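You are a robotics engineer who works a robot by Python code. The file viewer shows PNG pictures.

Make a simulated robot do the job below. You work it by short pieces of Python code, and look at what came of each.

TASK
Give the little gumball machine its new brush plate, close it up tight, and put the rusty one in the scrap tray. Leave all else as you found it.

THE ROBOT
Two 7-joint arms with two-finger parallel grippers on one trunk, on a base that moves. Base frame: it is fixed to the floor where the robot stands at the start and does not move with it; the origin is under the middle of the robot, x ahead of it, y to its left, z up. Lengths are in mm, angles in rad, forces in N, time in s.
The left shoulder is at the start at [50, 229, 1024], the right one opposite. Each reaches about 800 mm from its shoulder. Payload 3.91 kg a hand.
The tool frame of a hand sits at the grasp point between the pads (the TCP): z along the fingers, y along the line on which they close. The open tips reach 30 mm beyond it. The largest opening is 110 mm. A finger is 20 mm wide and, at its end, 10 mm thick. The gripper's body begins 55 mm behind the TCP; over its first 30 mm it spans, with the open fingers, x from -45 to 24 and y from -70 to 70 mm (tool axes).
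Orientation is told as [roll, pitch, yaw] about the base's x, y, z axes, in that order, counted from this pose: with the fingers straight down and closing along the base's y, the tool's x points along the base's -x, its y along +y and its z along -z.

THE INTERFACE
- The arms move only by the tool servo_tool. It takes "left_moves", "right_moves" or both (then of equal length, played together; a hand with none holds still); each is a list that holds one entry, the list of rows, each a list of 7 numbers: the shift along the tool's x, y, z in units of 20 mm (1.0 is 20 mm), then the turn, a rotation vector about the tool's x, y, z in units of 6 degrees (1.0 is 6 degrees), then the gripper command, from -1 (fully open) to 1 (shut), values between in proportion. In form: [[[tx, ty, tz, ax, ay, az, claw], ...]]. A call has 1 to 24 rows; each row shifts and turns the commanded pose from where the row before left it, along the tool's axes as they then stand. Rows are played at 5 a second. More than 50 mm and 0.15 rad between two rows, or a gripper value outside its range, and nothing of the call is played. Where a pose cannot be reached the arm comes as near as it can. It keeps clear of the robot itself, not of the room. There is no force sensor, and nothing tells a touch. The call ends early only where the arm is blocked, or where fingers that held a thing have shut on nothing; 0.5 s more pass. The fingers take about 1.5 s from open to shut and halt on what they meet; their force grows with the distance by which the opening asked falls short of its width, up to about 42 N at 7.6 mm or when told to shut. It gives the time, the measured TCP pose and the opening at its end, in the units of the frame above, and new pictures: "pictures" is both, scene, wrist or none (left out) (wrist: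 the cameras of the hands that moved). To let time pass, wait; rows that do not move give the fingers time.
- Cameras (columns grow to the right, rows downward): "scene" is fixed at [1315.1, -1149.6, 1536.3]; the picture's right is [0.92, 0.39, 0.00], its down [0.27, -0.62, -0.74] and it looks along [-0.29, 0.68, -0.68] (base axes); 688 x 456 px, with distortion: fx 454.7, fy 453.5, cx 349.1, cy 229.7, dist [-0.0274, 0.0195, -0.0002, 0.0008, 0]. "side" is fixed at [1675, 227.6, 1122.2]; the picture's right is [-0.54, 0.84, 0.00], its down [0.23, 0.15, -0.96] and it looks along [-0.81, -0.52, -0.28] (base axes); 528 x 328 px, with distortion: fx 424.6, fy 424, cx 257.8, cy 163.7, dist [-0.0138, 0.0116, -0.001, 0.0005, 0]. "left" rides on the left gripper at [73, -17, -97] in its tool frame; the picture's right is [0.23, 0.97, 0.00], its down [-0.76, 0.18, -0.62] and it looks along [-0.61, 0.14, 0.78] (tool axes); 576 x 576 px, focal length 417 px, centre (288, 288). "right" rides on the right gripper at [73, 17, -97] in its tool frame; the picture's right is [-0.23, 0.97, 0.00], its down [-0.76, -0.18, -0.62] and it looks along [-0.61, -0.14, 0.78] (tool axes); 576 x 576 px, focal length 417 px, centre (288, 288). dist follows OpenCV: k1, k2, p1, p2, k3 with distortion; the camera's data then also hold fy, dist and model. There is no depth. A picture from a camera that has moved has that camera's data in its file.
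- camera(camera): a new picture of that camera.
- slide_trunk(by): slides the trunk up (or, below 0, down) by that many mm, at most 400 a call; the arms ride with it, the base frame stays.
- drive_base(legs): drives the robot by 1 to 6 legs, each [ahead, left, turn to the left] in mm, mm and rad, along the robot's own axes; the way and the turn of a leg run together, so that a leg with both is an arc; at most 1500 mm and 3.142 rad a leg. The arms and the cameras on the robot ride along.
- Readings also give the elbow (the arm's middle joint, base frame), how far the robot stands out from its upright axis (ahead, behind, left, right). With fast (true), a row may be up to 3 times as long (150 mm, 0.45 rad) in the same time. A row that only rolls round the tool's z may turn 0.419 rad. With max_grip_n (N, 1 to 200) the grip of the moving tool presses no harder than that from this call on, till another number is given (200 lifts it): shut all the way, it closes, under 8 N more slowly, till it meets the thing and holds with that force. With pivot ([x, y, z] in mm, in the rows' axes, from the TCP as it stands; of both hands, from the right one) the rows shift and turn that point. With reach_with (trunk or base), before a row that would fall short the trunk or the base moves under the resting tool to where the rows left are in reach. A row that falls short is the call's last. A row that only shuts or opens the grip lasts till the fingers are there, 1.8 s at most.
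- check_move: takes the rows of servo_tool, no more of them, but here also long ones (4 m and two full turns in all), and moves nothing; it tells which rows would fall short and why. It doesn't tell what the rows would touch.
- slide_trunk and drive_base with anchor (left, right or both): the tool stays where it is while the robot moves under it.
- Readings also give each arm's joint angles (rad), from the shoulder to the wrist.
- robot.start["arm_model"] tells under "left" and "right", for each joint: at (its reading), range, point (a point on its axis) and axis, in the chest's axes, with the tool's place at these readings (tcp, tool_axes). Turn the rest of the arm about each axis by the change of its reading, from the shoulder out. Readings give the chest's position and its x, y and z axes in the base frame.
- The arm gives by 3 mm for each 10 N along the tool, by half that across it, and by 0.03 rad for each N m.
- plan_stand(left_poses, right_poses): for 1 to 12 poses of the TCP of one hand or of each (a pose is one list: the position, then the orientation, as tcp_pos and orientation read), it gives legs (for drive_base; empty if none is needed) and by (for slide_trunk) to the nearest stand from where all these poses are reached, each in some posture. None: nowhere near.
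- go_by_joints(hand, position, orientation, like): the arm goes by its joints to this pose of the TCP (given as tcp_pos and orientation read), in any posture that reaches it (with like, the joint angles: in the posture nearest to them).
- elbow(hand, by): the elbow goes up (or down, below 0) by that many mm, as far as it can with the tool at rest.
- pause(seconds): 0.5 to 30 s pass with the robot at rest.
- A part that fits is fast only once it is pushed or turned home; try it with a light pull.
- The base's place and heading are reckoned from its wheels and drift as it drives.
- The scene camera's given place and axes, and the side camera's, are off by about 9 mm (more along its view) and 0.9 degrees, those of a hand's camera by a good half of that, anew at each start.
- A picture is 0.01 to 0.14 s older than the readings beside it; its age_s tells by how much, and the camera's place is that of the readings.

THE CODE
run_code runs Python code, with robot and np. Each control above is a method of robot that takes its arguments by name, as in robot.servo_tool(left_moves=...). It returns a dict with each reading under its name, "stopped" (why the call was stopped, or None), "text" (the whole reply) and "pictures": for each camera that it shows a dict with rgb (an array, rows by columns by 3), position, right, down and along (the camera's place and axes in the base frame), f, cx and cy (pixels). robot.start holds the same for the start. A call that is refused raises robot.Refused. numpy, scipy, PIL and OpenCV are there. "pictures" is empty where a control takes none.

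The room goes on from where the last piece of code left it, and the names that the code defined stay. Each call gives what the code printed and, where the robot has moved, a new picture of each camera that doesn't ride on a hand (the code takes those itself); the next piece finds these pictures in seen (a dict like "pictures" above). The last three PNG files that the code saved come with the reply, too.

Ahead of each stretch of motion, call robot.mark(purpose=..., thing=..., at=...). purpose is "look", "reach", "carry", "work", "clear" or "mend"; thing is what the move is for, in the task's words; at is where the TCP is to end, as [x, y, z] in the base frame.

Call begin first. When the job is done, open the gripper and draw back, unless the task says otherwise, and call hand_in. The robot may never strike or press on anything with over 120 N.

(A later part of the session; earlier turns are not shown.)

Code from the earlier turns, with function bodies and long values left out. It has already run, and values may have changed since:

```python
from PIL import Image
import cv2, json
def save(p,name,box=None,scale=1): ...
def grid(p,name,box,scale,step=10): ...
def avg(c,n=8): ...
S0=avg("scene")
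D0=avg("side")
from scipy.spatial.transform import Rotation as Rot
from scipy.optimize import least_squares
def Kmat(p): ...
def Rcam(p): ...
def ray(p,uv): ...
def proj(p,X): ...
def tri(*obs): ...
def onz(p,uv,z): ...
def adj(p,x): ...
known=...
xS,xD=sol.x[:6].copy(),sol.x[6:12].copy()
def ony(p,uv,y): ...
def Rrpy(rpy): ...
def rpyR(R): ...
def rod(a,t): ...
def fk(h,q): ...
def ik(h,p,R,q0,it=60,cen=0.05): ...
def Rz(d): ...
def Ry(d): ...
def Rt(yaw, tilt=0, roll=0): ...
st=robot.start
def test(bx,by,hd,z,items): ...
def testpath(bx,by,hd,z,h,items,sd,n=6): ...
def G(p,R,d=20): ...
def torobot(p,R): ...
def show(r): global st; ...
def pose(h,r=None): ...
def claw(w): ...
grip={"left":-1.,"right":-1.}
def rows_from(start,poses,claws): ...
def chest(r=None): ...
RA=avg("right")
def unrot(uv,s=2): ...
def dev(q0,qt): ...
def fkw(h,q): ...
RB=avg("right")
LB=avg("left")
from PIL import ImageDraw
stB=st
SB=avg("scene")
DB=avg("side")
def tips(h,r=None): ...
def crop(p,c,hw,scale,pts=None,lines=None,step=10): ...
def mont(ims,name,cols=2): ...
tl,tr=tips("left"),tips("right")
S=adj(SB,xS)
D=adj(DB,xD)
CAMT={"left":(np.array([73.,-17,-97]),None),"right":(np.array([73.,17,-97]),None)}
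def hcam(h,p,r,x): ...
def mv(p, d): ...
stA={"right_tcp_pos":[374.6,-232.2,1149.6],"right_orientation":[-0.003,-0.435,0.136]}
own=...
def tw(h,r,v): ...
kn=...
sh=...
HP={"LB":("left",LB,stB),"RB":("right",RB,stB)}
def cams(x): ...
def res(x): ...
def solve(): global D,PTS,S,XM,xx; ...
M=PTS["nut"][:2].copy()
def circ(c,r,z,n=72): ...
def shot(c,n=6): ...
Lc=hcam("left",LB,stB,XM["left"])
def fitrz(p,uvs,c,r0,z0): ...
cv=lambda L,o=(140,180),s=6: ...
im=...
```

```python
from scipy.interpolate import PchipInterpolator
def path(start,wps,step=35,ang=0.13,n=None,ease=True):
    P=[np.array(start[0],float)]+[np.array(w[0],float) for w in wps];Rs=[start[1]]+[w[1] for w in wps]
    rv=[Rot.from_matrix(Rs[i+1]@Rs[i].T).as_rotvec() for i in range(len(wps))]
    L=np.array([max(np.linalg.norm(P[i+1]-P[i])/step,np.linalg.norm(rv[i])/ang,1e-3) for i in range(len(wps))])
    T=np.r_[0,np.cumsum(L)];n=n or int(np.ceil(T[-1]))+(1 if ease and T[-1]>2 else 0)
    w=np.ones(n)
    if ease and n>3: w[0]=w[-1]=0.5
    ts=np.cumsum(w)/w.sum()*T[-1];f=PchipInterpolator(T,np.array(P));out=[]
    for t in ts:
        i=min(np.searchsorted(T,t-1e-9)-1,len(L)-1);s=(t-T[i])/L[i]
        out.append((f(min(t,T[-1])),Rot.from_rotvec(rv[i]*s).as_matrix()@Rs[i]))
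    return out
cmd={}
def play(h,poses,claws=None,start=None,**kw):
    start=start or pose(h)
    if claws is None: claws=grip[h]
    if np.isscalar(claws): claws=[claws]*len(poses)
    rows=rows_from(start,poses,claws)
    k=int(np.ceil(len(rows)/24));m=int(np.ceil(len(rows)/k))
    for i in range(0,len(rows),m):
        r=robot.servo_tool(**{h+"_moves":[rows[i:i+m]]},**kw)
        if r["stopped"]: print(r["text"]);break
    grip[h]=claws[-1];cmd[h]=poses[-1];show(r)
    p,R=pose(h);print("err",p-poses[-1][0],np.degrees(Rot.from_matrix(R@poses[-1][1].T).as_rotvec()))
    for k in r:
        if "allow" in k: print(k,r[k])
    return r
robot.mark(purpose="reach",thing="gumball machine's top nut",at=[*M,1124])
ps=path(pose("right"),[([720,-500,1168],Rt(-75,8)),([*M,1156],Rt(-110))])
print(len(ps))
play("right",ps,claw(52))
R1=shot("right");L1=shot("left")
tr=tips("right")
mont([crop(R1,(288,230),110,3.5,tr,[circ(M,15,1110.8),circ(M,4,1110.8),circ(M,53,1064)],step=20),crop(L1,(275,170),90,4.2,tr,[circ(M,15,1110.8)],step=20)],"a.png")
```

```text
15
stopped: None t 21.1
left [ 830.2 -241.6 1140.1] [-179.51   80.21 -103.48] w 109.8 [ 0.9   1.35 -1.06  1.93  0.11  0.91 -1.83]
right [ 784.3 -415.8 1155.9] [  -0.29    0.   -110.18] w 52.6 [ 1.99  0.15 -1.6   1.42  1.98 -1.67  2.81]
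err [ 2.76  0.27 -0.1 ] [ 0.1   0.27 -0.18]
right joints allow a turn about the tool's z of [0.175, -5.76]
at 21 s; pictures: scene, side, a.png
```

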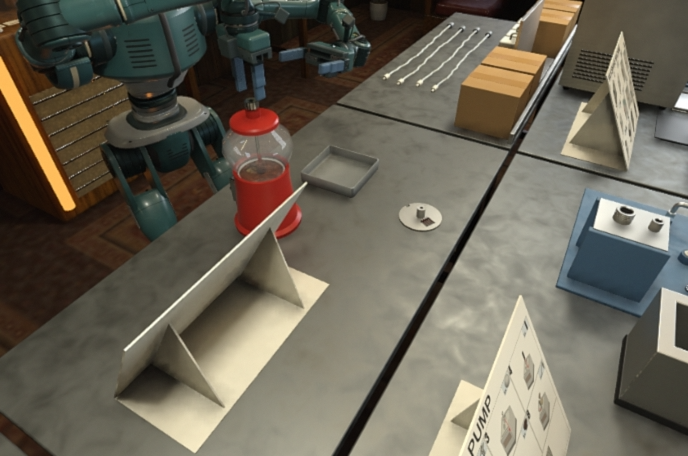

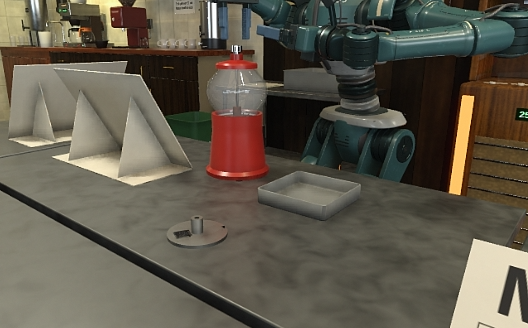

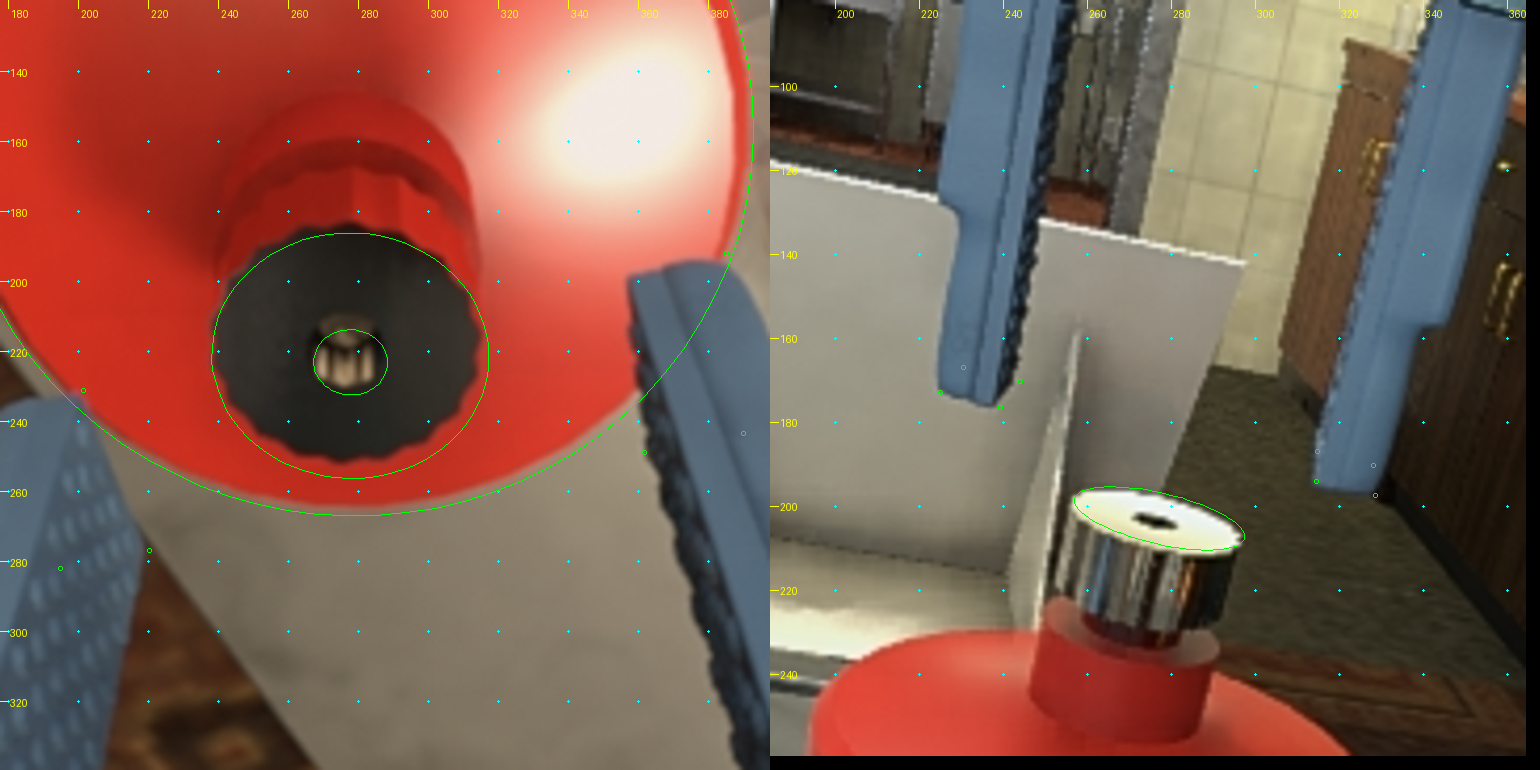

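```python
st1=st
HP["R1"]=("right",R1["raw"],st1);HP["L1"]=("left",L1["raw"],st1)
sh["nut"]["R1"]=(276.2,219.0);sh["nut"]["L1"]=(275.7,203.4)
mont([crop(R1,(277,205),65,6,step=10),crop(L1,(280,190),65,6,step=10),crop(R1,(205,255),35,10),crop(R1,(365,222),35,10)],"a.png")
kn+=[("L1",tw("right",st1,(10,26.8,30)),(238.4,176.2),1.2),("L1",tw("right",st1,(10,-26.8,30)),(313.8,194.3),1.2),
     ("R1",tw("right",st1,(10,26.8,30)),(356.3,198.5),1.0),("R1",tw("right",st1,(10,-26.8,30)),(201,232),1.0)]
solve()
R1=hcam("right",R1["raw"],st1,XM["right"]);L1=hcam("left",L1["raw"],st1,XM["left"])
print(onz(R1,(276.2,219),PTS["nut"][2]),tri((R1,(276.2,219)),(L1,(275.7,203.4))))
```

```text
scene [ 3.86 -3.18  1.17] [1.11 0.18 0.01]
side [-1.36  2.61 -1.82] [ 0.26  0.03 -0.06]
left [ 3.72 -1.34 -3.43] [-0.04  0.49  0.22]
right [ 1.16 -0.49  2.77] [-1.1   0.5  -0.29]
drift [ 2.2  -4.73] 0.17497863895770221 g [-0.14  0.71  0.08]
nut [ 782.19 -414.24 1110.93]
rim [ 782.15 -414.76  941.82]
hub [1137.33 -250.81  813.69]
t1 [ 778.37 -233.59  813.99]
t2 [794.83 -69.35 814.46]
t3 [957.31 -82.45 814.26]
t4 [ 942.49 -245.5   814.23]
cTL [ 978.57 -550.92 1043.67]
cTR [ 933.71 -967.04 1043.71]
cBR [ 785.22 -950.65  783.68]
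rms 0.6217025412591276 max 2.740959517269458
[ 782.13 -414.14 1110.93] (array([ 782.62, -414.33, 1110.71]), [0.6, 0.6])
at 21 s; pictures: a.png
```

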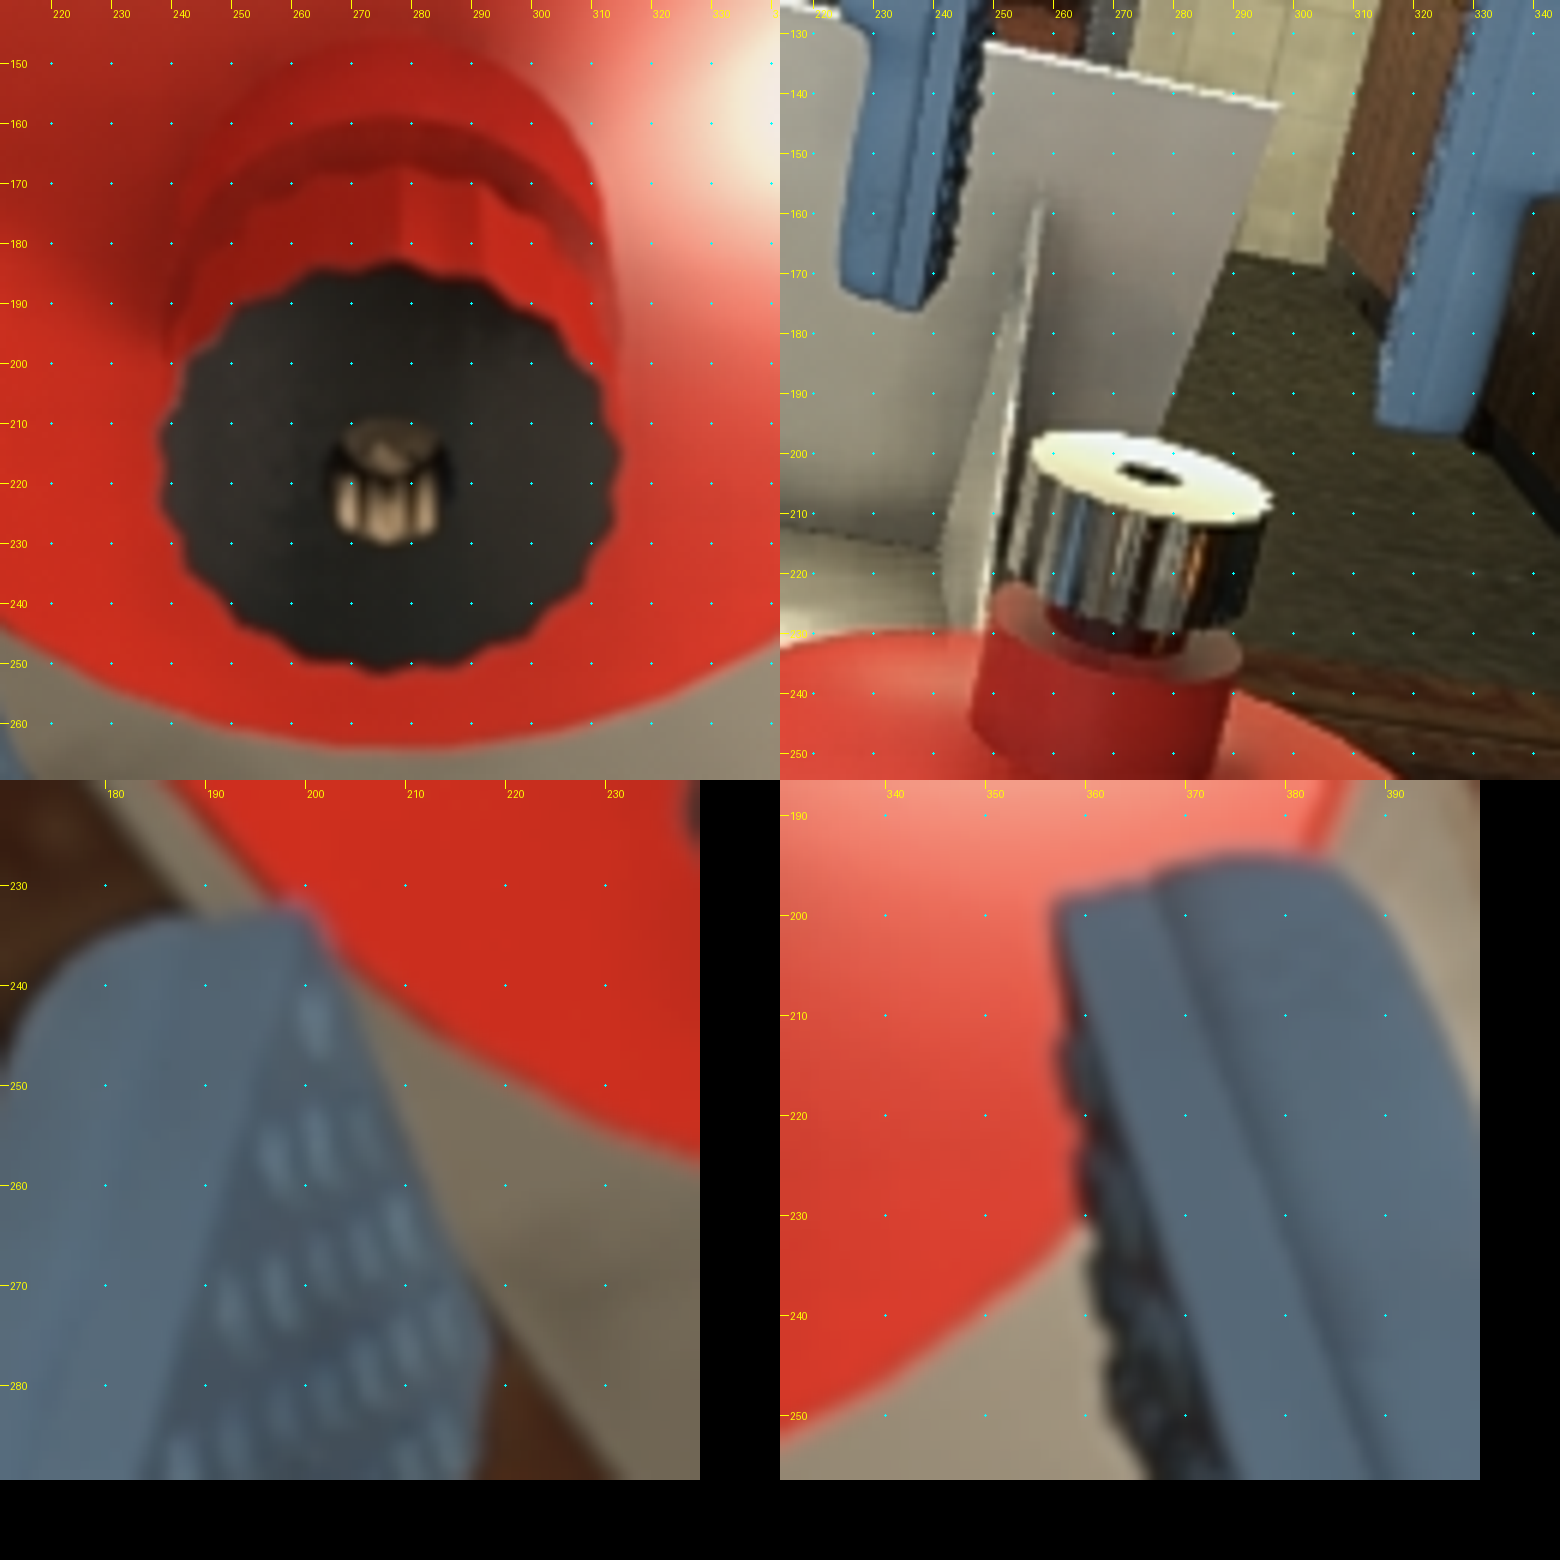

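```python
M=np.array([782.3,-414.3])
robot.mark(purpose="reach",thing="gumball machine's top nut",at=[*M,1123.5])
ps=path(pose("right"),[([*M,1142],Rt(-110)),([*M,1123.5],Rt(-110))],n=3)
play("right",ps+[ps[-1]],[claw(48)]*3+[1.0])
R2=shot("right");L2=shot("left");S2=shot("scene");D2=shot("side")
tr=tips("right")
mont([crop(R2,(288,250),110,3.5,tr,[circ(M,15,1110.9),circ(M,4,1110.9),circ(M,53,1064)],step=20),crop(L2,(275,200),90,4.2,tr,[circ(M,15,1110.9)],step=20)],"a.png")
```

```text
stopped: None t 22.8
left [ 830.4 -241.8 1140. ] [-179.62   80.21 -103.53] w 109.8 [ 0.9   1.35 -1.06  1.93  0.11  0.91 -1.83]
right [ 782.4 -414.  1122.5] [   0.17   -0.23 -109.89] w 28.5 [ 1.94  0.16 -1.63  1.48  1.93 -1.61  2.84]
err [ 0.1  0.3 -1. ] [-0.27 -0.08  0.11]
right joints allow a turn about the tool's z of [0.175, -5.76]
at 23 s; pictures: scene, side, a.png
```

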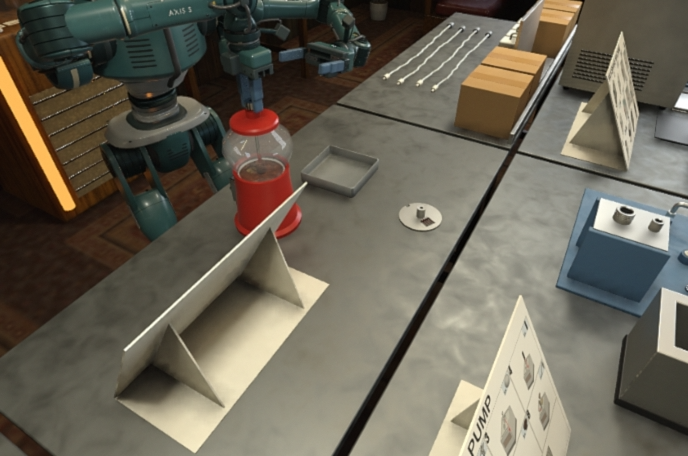

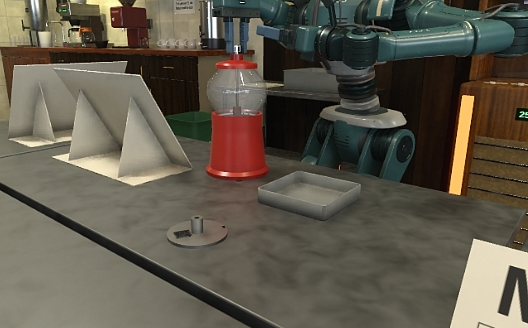

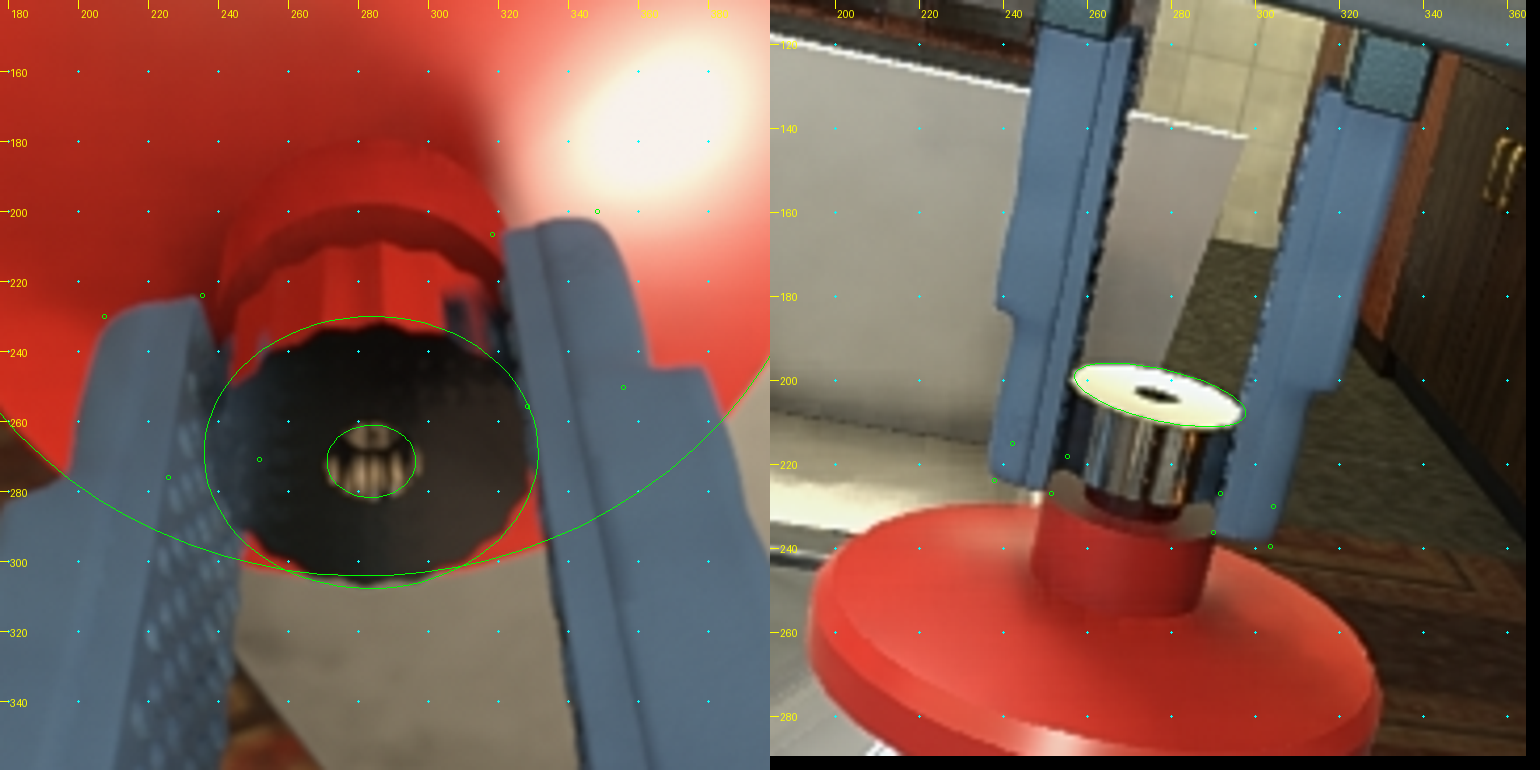

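```python
robot.mark(purpose="work",thing="gumball machine's top nut",at=[*M,1123.5])
show(robot.servo_tool(right_moves=[[[0,0,0,0,0,-2,1]]*2]))
R3=shot("right");L3=shot("left");S3=shot("scene");D3=shot("side")
mont([crop(R2,(288,250),70,3.5,step=20),crop(R3,(288,250),70,3.5,step=20),crop(L3,(275,220),60,4,step=20),crop(S2,(255,180),35,7),crop(S3,(255,180),35,7),crop(D3,(240,145),40,6)],"a.png",3)
```

```text
stopped: None t 23.6
left [ 830.4 -241.6 1139.9] [-179.62   80.21 -103.53] w 109.8 [ 0.9   1.35 -1.07  1.93  0.11  0.91 -1.83]
right [ 782.  -414.  1122.5] [  0.17  -0.29 -86.  ] w 28.5 [ 1.92  0.17 -1.6   1.49  1.9  -1.63  2.44]
at 24 s; pictures: scene, side, a.png
```

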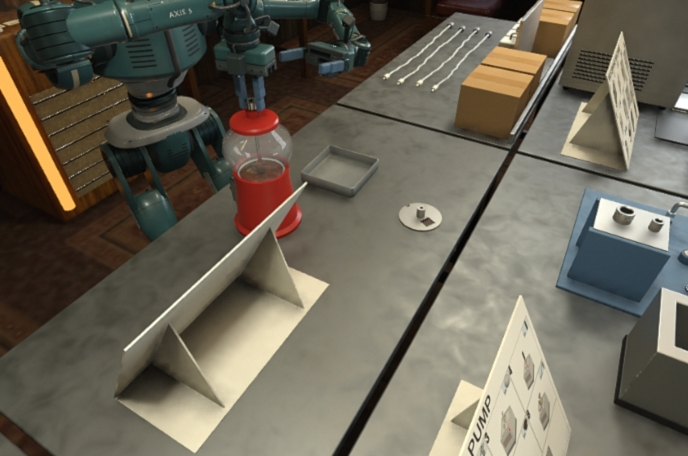

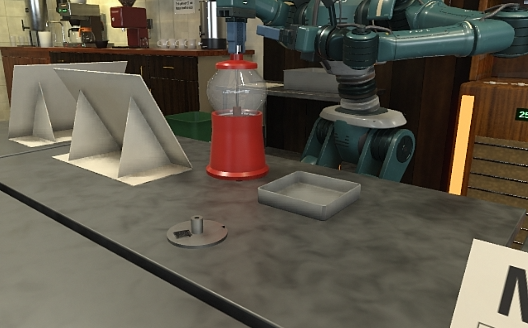

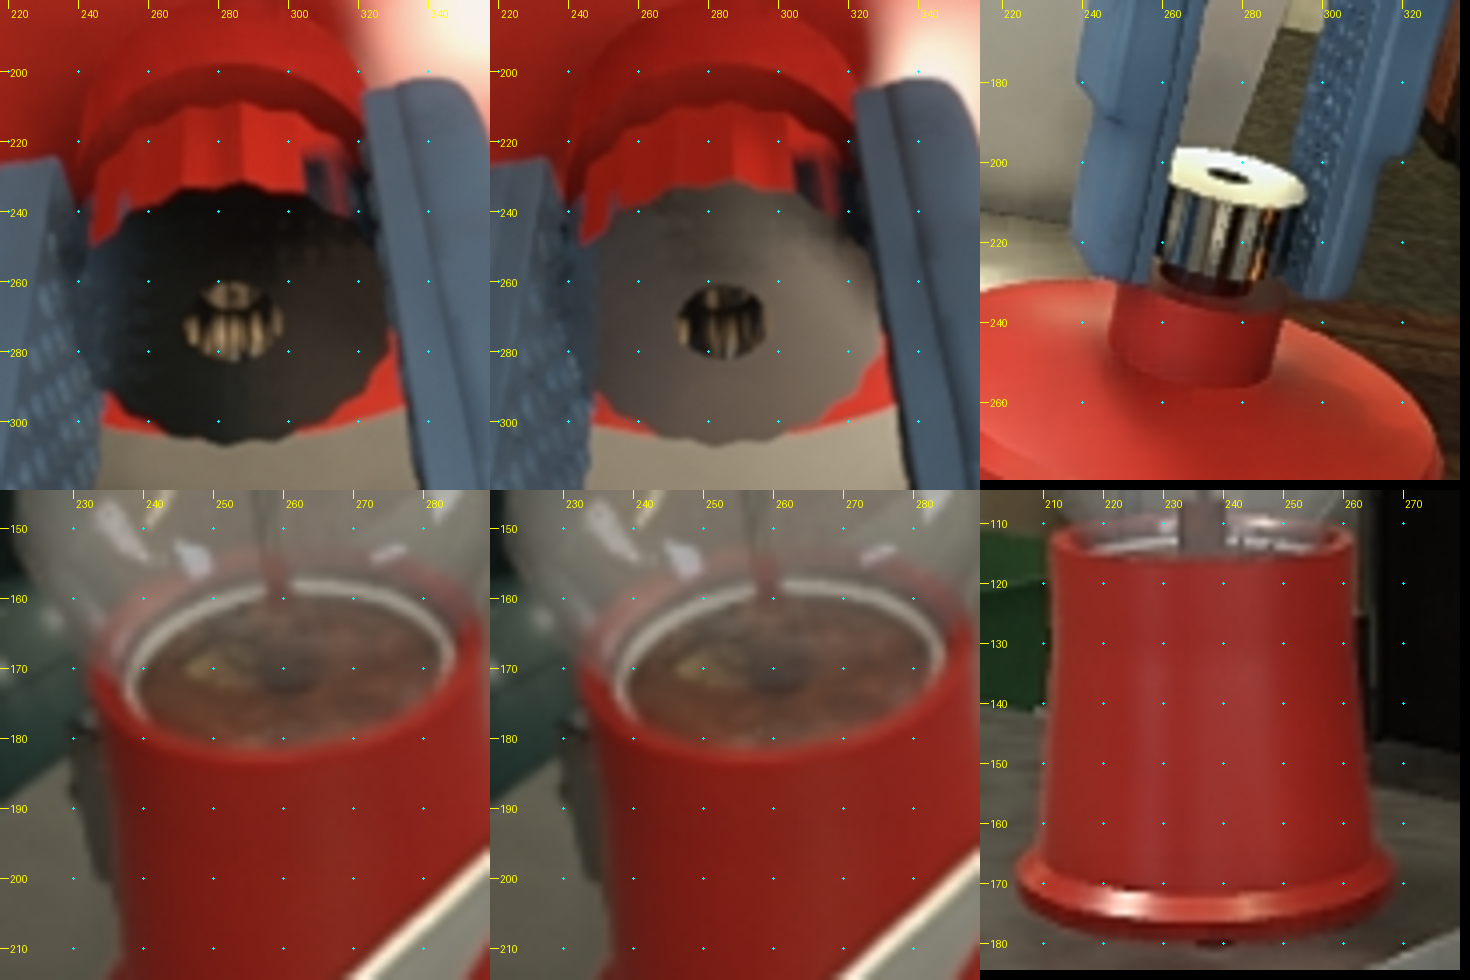

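```python
def spin(deg,rise,c,per=23.5,pre=(),post=()):
    # deg>0: anticlockwise from above
    n=int(np.ceil(abs(deg)/per))
    rows=list(pre)+[[0,0,-rise/n/20,0,0,-deg/n/6,c]]*n+list(post)
    r=robot.servo_tool(right_moves=[[[float(v) for v in x] for x in rows]]);show(r);grip["right"]=rows[-1][6]
    if r["stopped"]:print(r["text"])
    for k in r:
        if "allow" in k: print(k,r[k])
    return r
spin(300,1.5,1)
R4=shot("right");L4=shot("left");S4=shot("scene")
mont([crop(R3,(288,250),70,3.5,step=20),crop(R4,(288,250),70,3.5,step=20),crop(S4,(255,180),35,7),crop(L2,(272,220),35,7,step=10),crop(L4,(272,220),35,7,step=10)],"a.png",3)
```

```text
stopped: None t 26.5
left [ 832.4 -241.7 1140.1] [-179.85   80.21 -103.99] w 109.8 [ 0.9   1.35 -1.06  1.93  0.11  0.91 -1.83]
right [ 782.2 -415.1 1123.9] [   0.23   -0.11 -145.76] w 28.5 [ 1.75  0.15 -1.38  1.48  1.73 -1.8  -2.77]
right joints allow a turn about the tool's z of [6.283, -0.175]
at 27 s; pictures: scene, side, a.png
```

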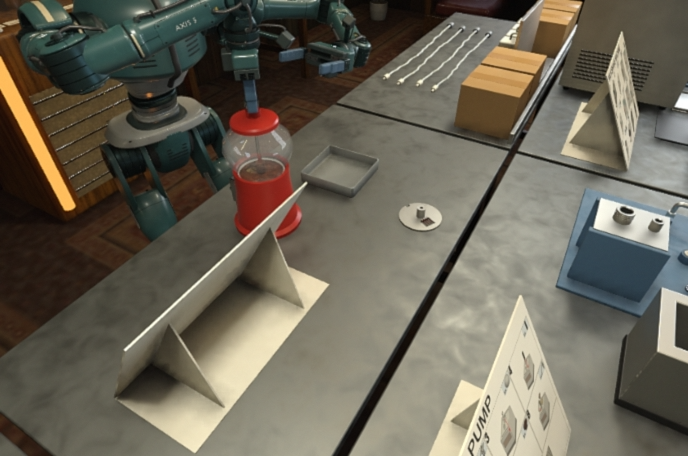

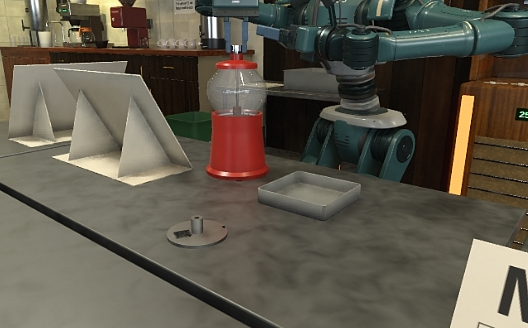

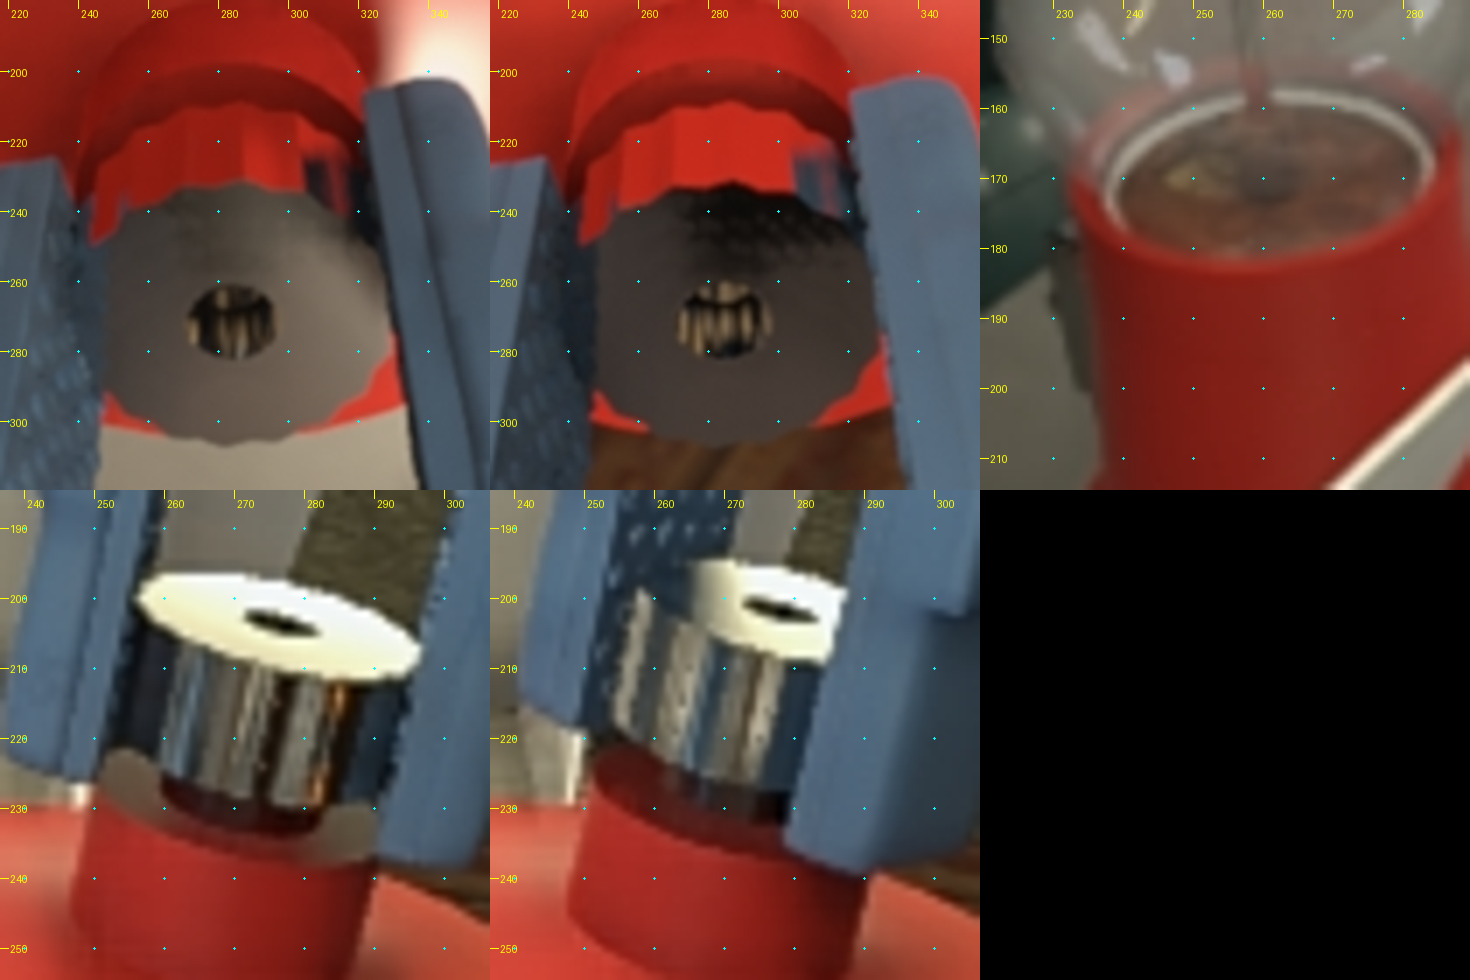

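```python
def gray(p): return cv2.cvtColor(np.asarray(p["rgb"]),cv2.COLOR_RGB2GRAY).astype(np.float32)
def hole(p,guess,hw=(9,5)):
    g=cv2.resize(gray(p),None,fx=4,fy=4,interpolation=cv2.INTER_CUBIC)
    x0,y0=int((guess[0]-hw[0])*4),int((guess[1]-hw[1])*4);sub=g[y0:y0+8*hw[1],x0:x0+8*hw[0]]
    n,lab,stt,cen=cv2.connectedComponentsWithStats((sub<140).astype(np.uint8))
    ok=[i for i in range(1,n) if stt[i,0]>0 and stt[i,1]>0 and stt[i,0]+stt[i,2]<sub.shape[1] and stt[i,1]+stt[i,3]<sub.shape[0]]
    if not ok: return None
    i=max(ok,key=lambda i:stt[i,4]);return (cen[i]+[x0,y0]+0.5)/4-0.5
def lidshift(p,ref):
    def red(q):
        a=np.asarray(q["rgb"],np.float32);return np.clip((a[...,0]-a[...,1])/(a.sum(2)+30)*4,0,1)[270:315,185:335]
    W=np.eye(2,3,dtype=np.float32);cv2.findTransformECC(red(ref),red(p),W,cv2.MOTION_TRANSLATION);return W[:,2]
h2=hole(L2,(276,203.5))
def nutrise(p,g):
    h=hole(p,g);s=lidshift(p,L2)
    if h is None: return None,s
    d=proj(L2,[*M,1116])[0]-proj(L2,[*M,1111])[0]
    return round(float(((h-s-h2)@d)/(d@d)*5),2),h,s
print(h2,nutrise(L3,(276,203.5)),nutrise(L4,(278,201.5)))
robot.mark(purpose="work",thing="gumball machine's top nut",at=[*M,1127])
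o=claw(42)
spin(-324,0,o,pre=[[0,0,0,0,0,0,o]],post=[[0,0,0,0,0,0,1]])
L5=shot("left");print(nutrise(L5,(277,201.5)))
spin(324,2.8,1)
R6=shot("right");L6=shot("left");S6=shot("scene");print(nutrise(L6,(278,199)))
mont([crop(R4,(288,250),70,3.5,step=20),crop(R6,(288,250),70,3.5,step=20),crop(S6,(255,180),35,7),crop(L5,(272,220),35,7,step=10),crop(L6,(272,220),35,7,step=10)],"a.png",3)
```

```text
[276.45 203.67] (-0.01, array([276.59, 203.58]), array([ 0.05, -0.12], dtype=float32)) (0.99, array([277.78, 201.81]), array([ 1.06, -0.54], dtype=float32))
stopped: None t 30.9
left [ 829.6 -241.5 1139.6] [-179.56   80.16 -103.65] w 109.8 [ 0.9   1.35 -1.06  1.93  0.11  0.91 -1.83]
right [ 781.4 -414.  1124.7] [   0.4     0.29 -109.89] w 28.6 [ 2.16  0.13 -1.91  1.49  2.18 -1.4   2.74]
right joints allow a turn about the tool's z of [0.698, -5.76]
(1.09, array([277.03, 202.21]), array([ 0.19, -0.01], dtype=float32))
stopped: None t 34.1
left [ 829.7 -241.3 1139.6] [-179.56   80.16 -103.65] w 109.8 [ 0.9   1.35 -1.06  1.93  0.11  0.91 -1.83]
right [ 781.5 -414.6 1126.1] [  -0.11   -0.06 -146.1 ] w 28.6 [ 1.76  0.16 -1.39  1.48  1.74 -1.8  -2.77]
right joints allow a turn about the tool's z of [6.283, -0.175]
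(2.15, array([277.18, 200.61]), array([ 0.38, -0.13], dtype=float32))
at 34 s; pictures: scene, side, a.png
```

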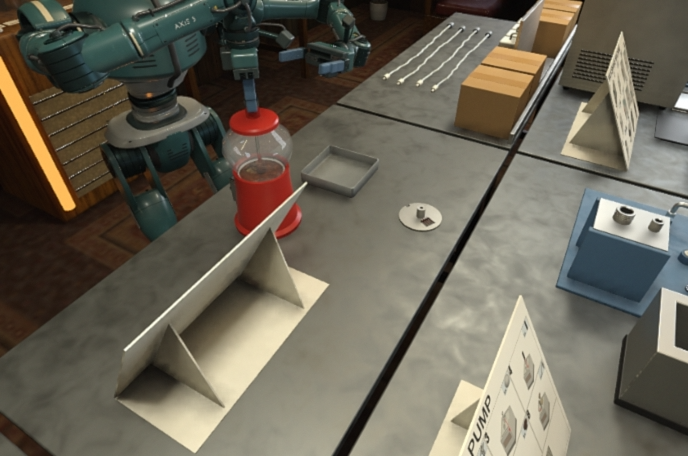

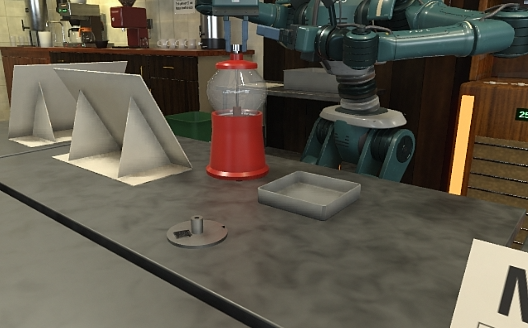

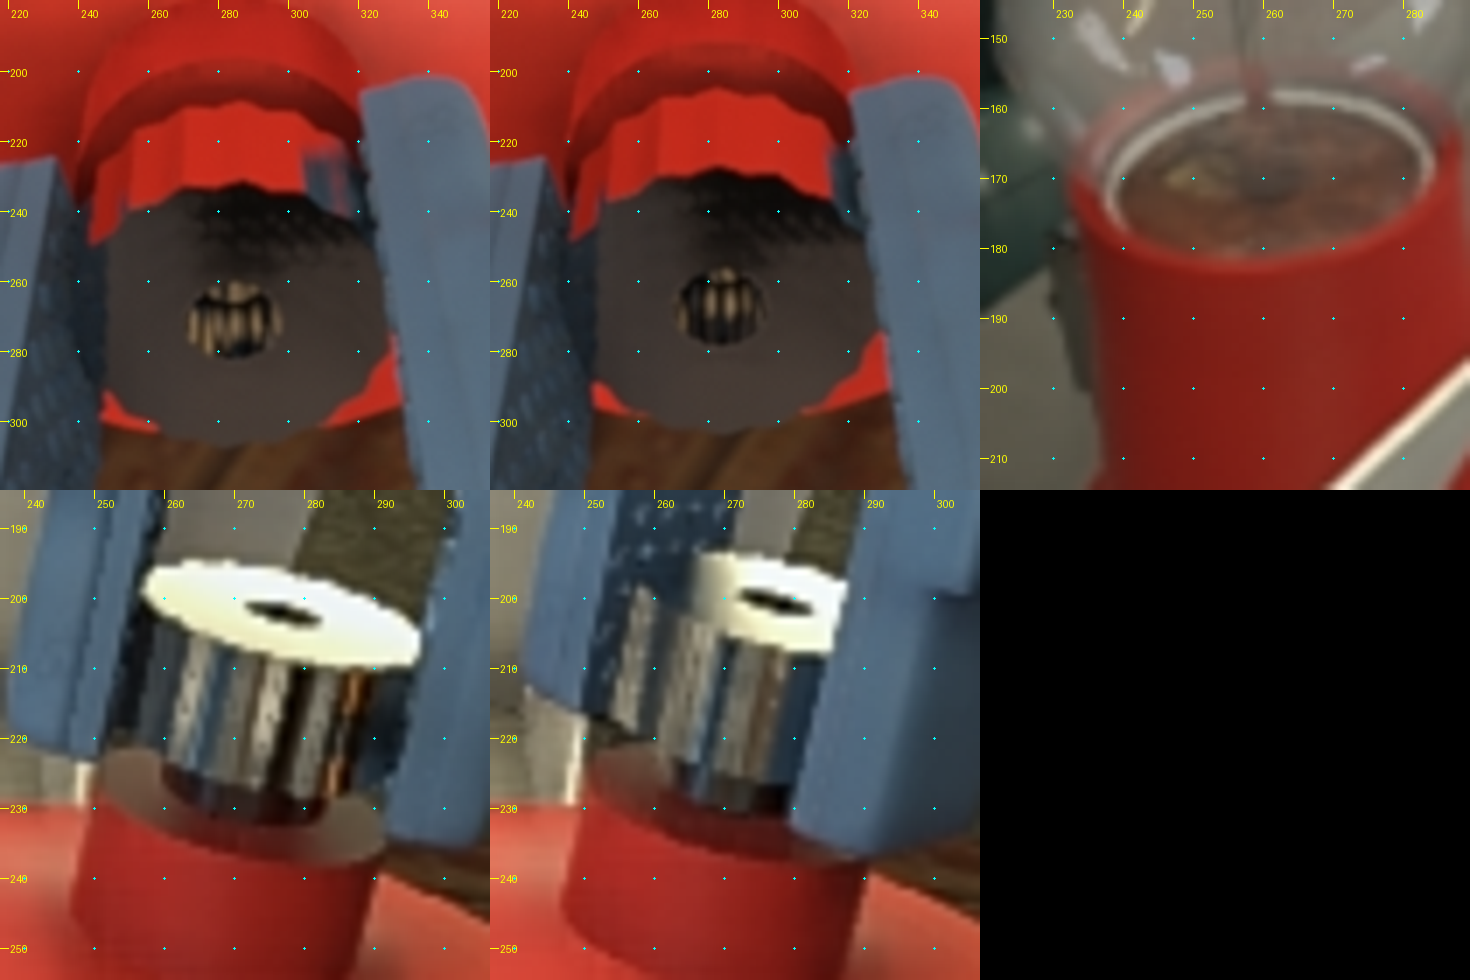

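```python
strokes=2;last=2.15
def stroke():
    global strokes,last,La,Lb,Rb
    spin(-324,-1.7,o,pre=[[0,0,0,0,0,0,o]],post=[[0,0,0,0,0,0,1]])
    La=shot("left");a=nutrise(La,(276.5+0.25*last,203.7-1.35*last));print("before",a)
    spin(324,2.8,1)
    Lb=shot("left");Rb=shot("right");b=nutrise(Lb,(276.5+0.25*(last+1.5),203.7-1.35*(last+1.8)));print("after",b)
    strokes+=1;d=b[0]-last;last=b[0];return d
d=stroke();print(strokes,d)
mont([crop(Rb,(288,250),70,3.5,step=20),crop(La,(272,215),35,7,step=10),crop(Lb,(272,215),35,7,step=10)],"a.png",3)
```

```text
stopped: None t 38.5
left [ 829.5 -241.4 1139.7] [-179.68   80.21 -103.65] w 109.8 [ 0.9   1.35 -1.07  1.93  0.11  0.91 -1.83]
right [ 782.3 -413.7 1127.2] [   0.06    0.11 -110.01] w 28.7 [ 2.14  0.13 -1.88  1.48  2.16 -1.43  2.75]
right joints allow a turn about the tool's z of [0.698, -5.76]
before (2.19, array([277.03, 200.75]), array([-0.04,  0.01], dtype=float32))
stopped: None t 41.8
left [ 829.8 -241.1 1139.6] [-179.62   80.21 -103.76] w 109.8 [ 0.9   1.35 -1.06  1.93  0.11  0.91 -1.83]
right [ 782.  -414.6 1127.7] [  -0.06    0.11 -145.82] w 28.7 [ 1.76  0.15 -1.38  1.48  1.74 -1.8  -2.77]
right joints allow a turn about the tool's z of [6.283, -0.175]
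after (3.23, array([277.57, 199.11]), array([ 0.31, -0.22], dtype=float32))
3 1.08
at 42 s; pictures: scene, side, a.png
```

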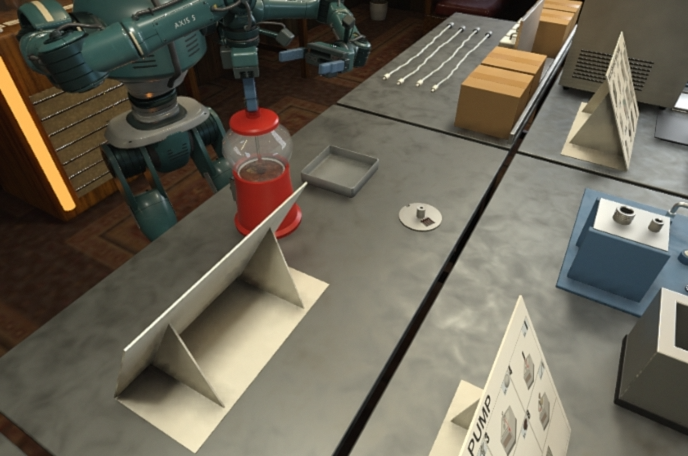

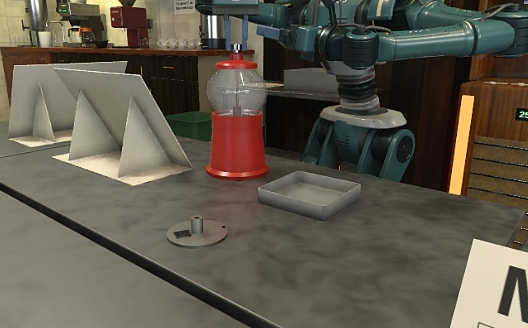

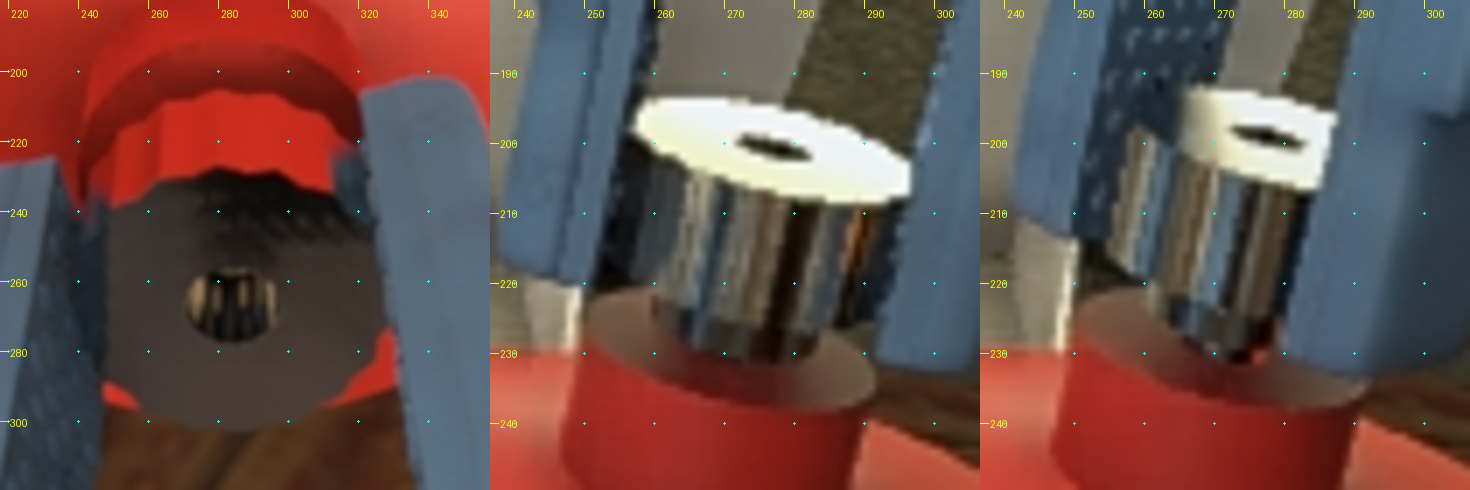

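```python
for k in range(3):
    d=stroke();print("stroke",strokes,d,last)
    if not 0.85<d<1.45: break
S6=shot("scene")
mont([crop(Rb,(288,250),70,3.5,step=20),crop(La,(272,215),35,7,step=10),crop(Lb,(272,215),35,7,step=10),crop(S6,(255,180),35,7)],"a.png",3)
```

```text
stopped: None t 46.1
left [ 829.7 -241.4 1139.6] [-179.62   80.21 -103.76] w 109.8 [ 0.9   1.35 -1.06  1.93  0.11  0.91 -1.83]
right [ 782.3 -413.7 1127.8] [   0.29   -0.11 -109.89] w 29.0 [ 2.14  0.13 -1.87  1.48  2.15 -1.44  2.75]
right joints allow a turn about the tool's z of [0.698, -5.76]
before (3.27, array([277.8 , 199.17]), array([ 0.5, -0.1], dtype=float32))
stopped: None t 49.4
left [ 829.5 -241.4 1139.6] [-179.68   80.21 -103.76] w 109.8 [ 0.9   1.35 -1.07  1.93  0.11  0.91 -1.83]
right [ 781.8 -413.7 1128.7] [  -0.11    0.   -145.65] w 29.0 [ 1.75  0.15 -1.36  1.47  1.73 -1.82 -2.77]
right joints allow a turn about the tool's z of [6.283, -0.175]
after (4.43, array([277.81, 197.65]), array([ 0.27, -0.07], dtype=float32))
stroke 4 1.1999999999999997 4.43
stopped: None t 53.5
left [ 829.6 -241.4 1139.7] [-179.62   80.16 -103.71] w 109.8 [ 0.9   1.35 -1.06  1.93  0.11  0.91 -1.83]
right [ 781.6 -413.6 1128.3] [   0.34    0.29 -109.78] w 29.1 [ 2.14  0.14 -1.87  1.48  2.15 -1.44  2.75]
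right joints allow a turn about the tool's z of [0.698, -5.76]
before (4.4, array([278.23, 197.76]), array([ 0.46, -0.04], dtype=float32))
stopped: None t 56.8
left [ 829.3 -241.4 1139.7] [-179.68   80.16 -103.76] w 109.8 [ 0.9   1.35 -1.07  1.93  0.11  0.91 -1.83]
right [ 780.8 -416.3 1132.4] [   0.11    0.06 -145.7 ] w 29.0 [ 1.76  0.15 -1.37  1.47  1.74 -1.81 -2.77]
right joints allow a turn about the tool's z of [6.283, -0.175]
after (6.99, array([278.7, 194.4]), array([-0.2 , -0.03], dtype=float32))
stroke 5 2.5600000000000005 6.99
at 57 s; pictures: scene, side, a.png
```

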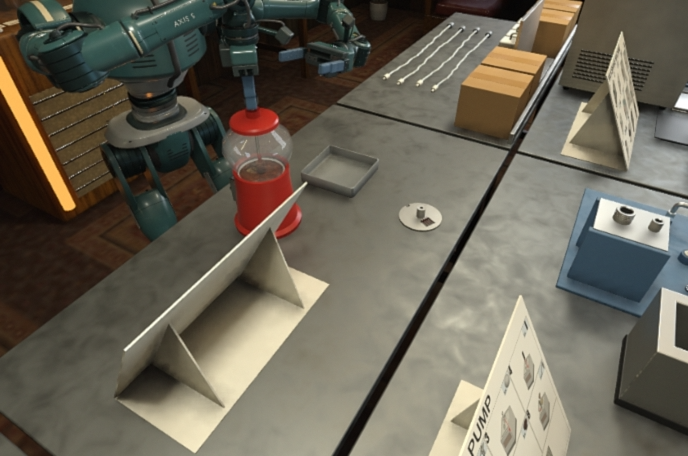

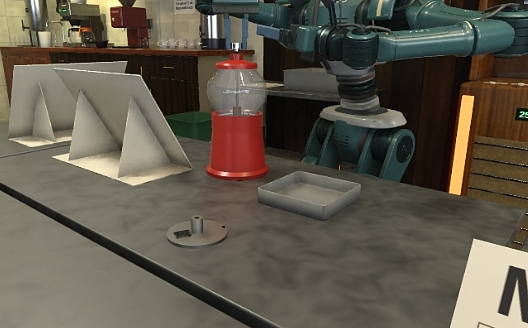

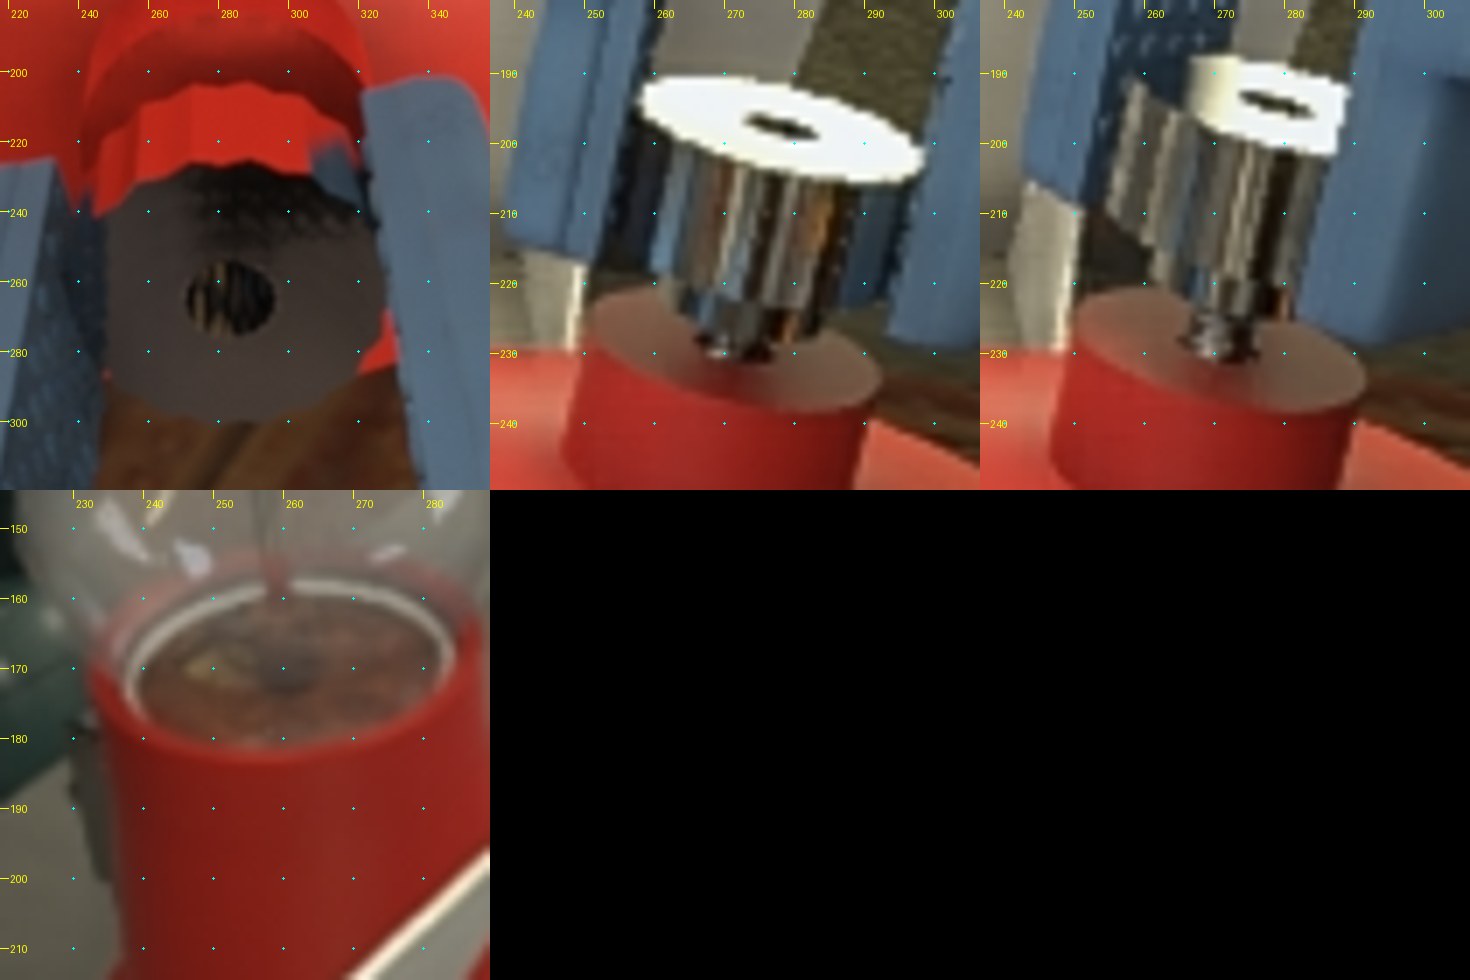

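```python
C=cams(xx);Rnut=Rb
def zon(p,uv,xy):
    o,v=ray(p,uv);t=(np.array(xy)-o[:2])@v[:2]/(v[:2]@v[:2]);return (o+v*t)[2]
print("tray",zon(S,(350.5,197.2),PTS["t4"][:2]),zon(D,(322.5,220.2),PTS["t3"][:2]),zon(D,(258.3,201.5),PTS["t4"][:2]),zon(C["RA"],unrot((383,762)),PTS["t2"][:2]),zon(C["RA"],unrot((587,750)),PTS["t1"][:2]))
print("card foot",tri((S,(329,283.7)),(D,(192,168.3))),tri((S,(194.7,452.5)),(D,(52,157.5))))
print("card BL",tri((C["RB"],unrot((407,1387),2.5)),(C["RA"],unrot((940,668)))))
NP=PTS["hub"][:2].copy()
ls=[circ(NP,52,783),circ(NP,52,787),circ(NP,10,813.7)]
mont([crop(D,(197,232),(40,25),12,lines=ls),crop(S,(420,216),(30,20),15,lines=ls),crop(C["RA"],(285,302),(32,20),15,lines=ls)],"a.png",1)
```

```text
tray 783.2979216183924 782.2955142190165 781.9359959010926 783.8365694729957 784.2627709630967
card foot (array([ 958.16, -486.76,  775.37]), [65.7, 65.7]) (array([ 973.69, -970.13,  778.44]), [0.3, 0.3])
card BL (array([ 834.47, -535.2 ,  777.54]), [1.2, 1.2])
at 57 s; pictures: a.png
```

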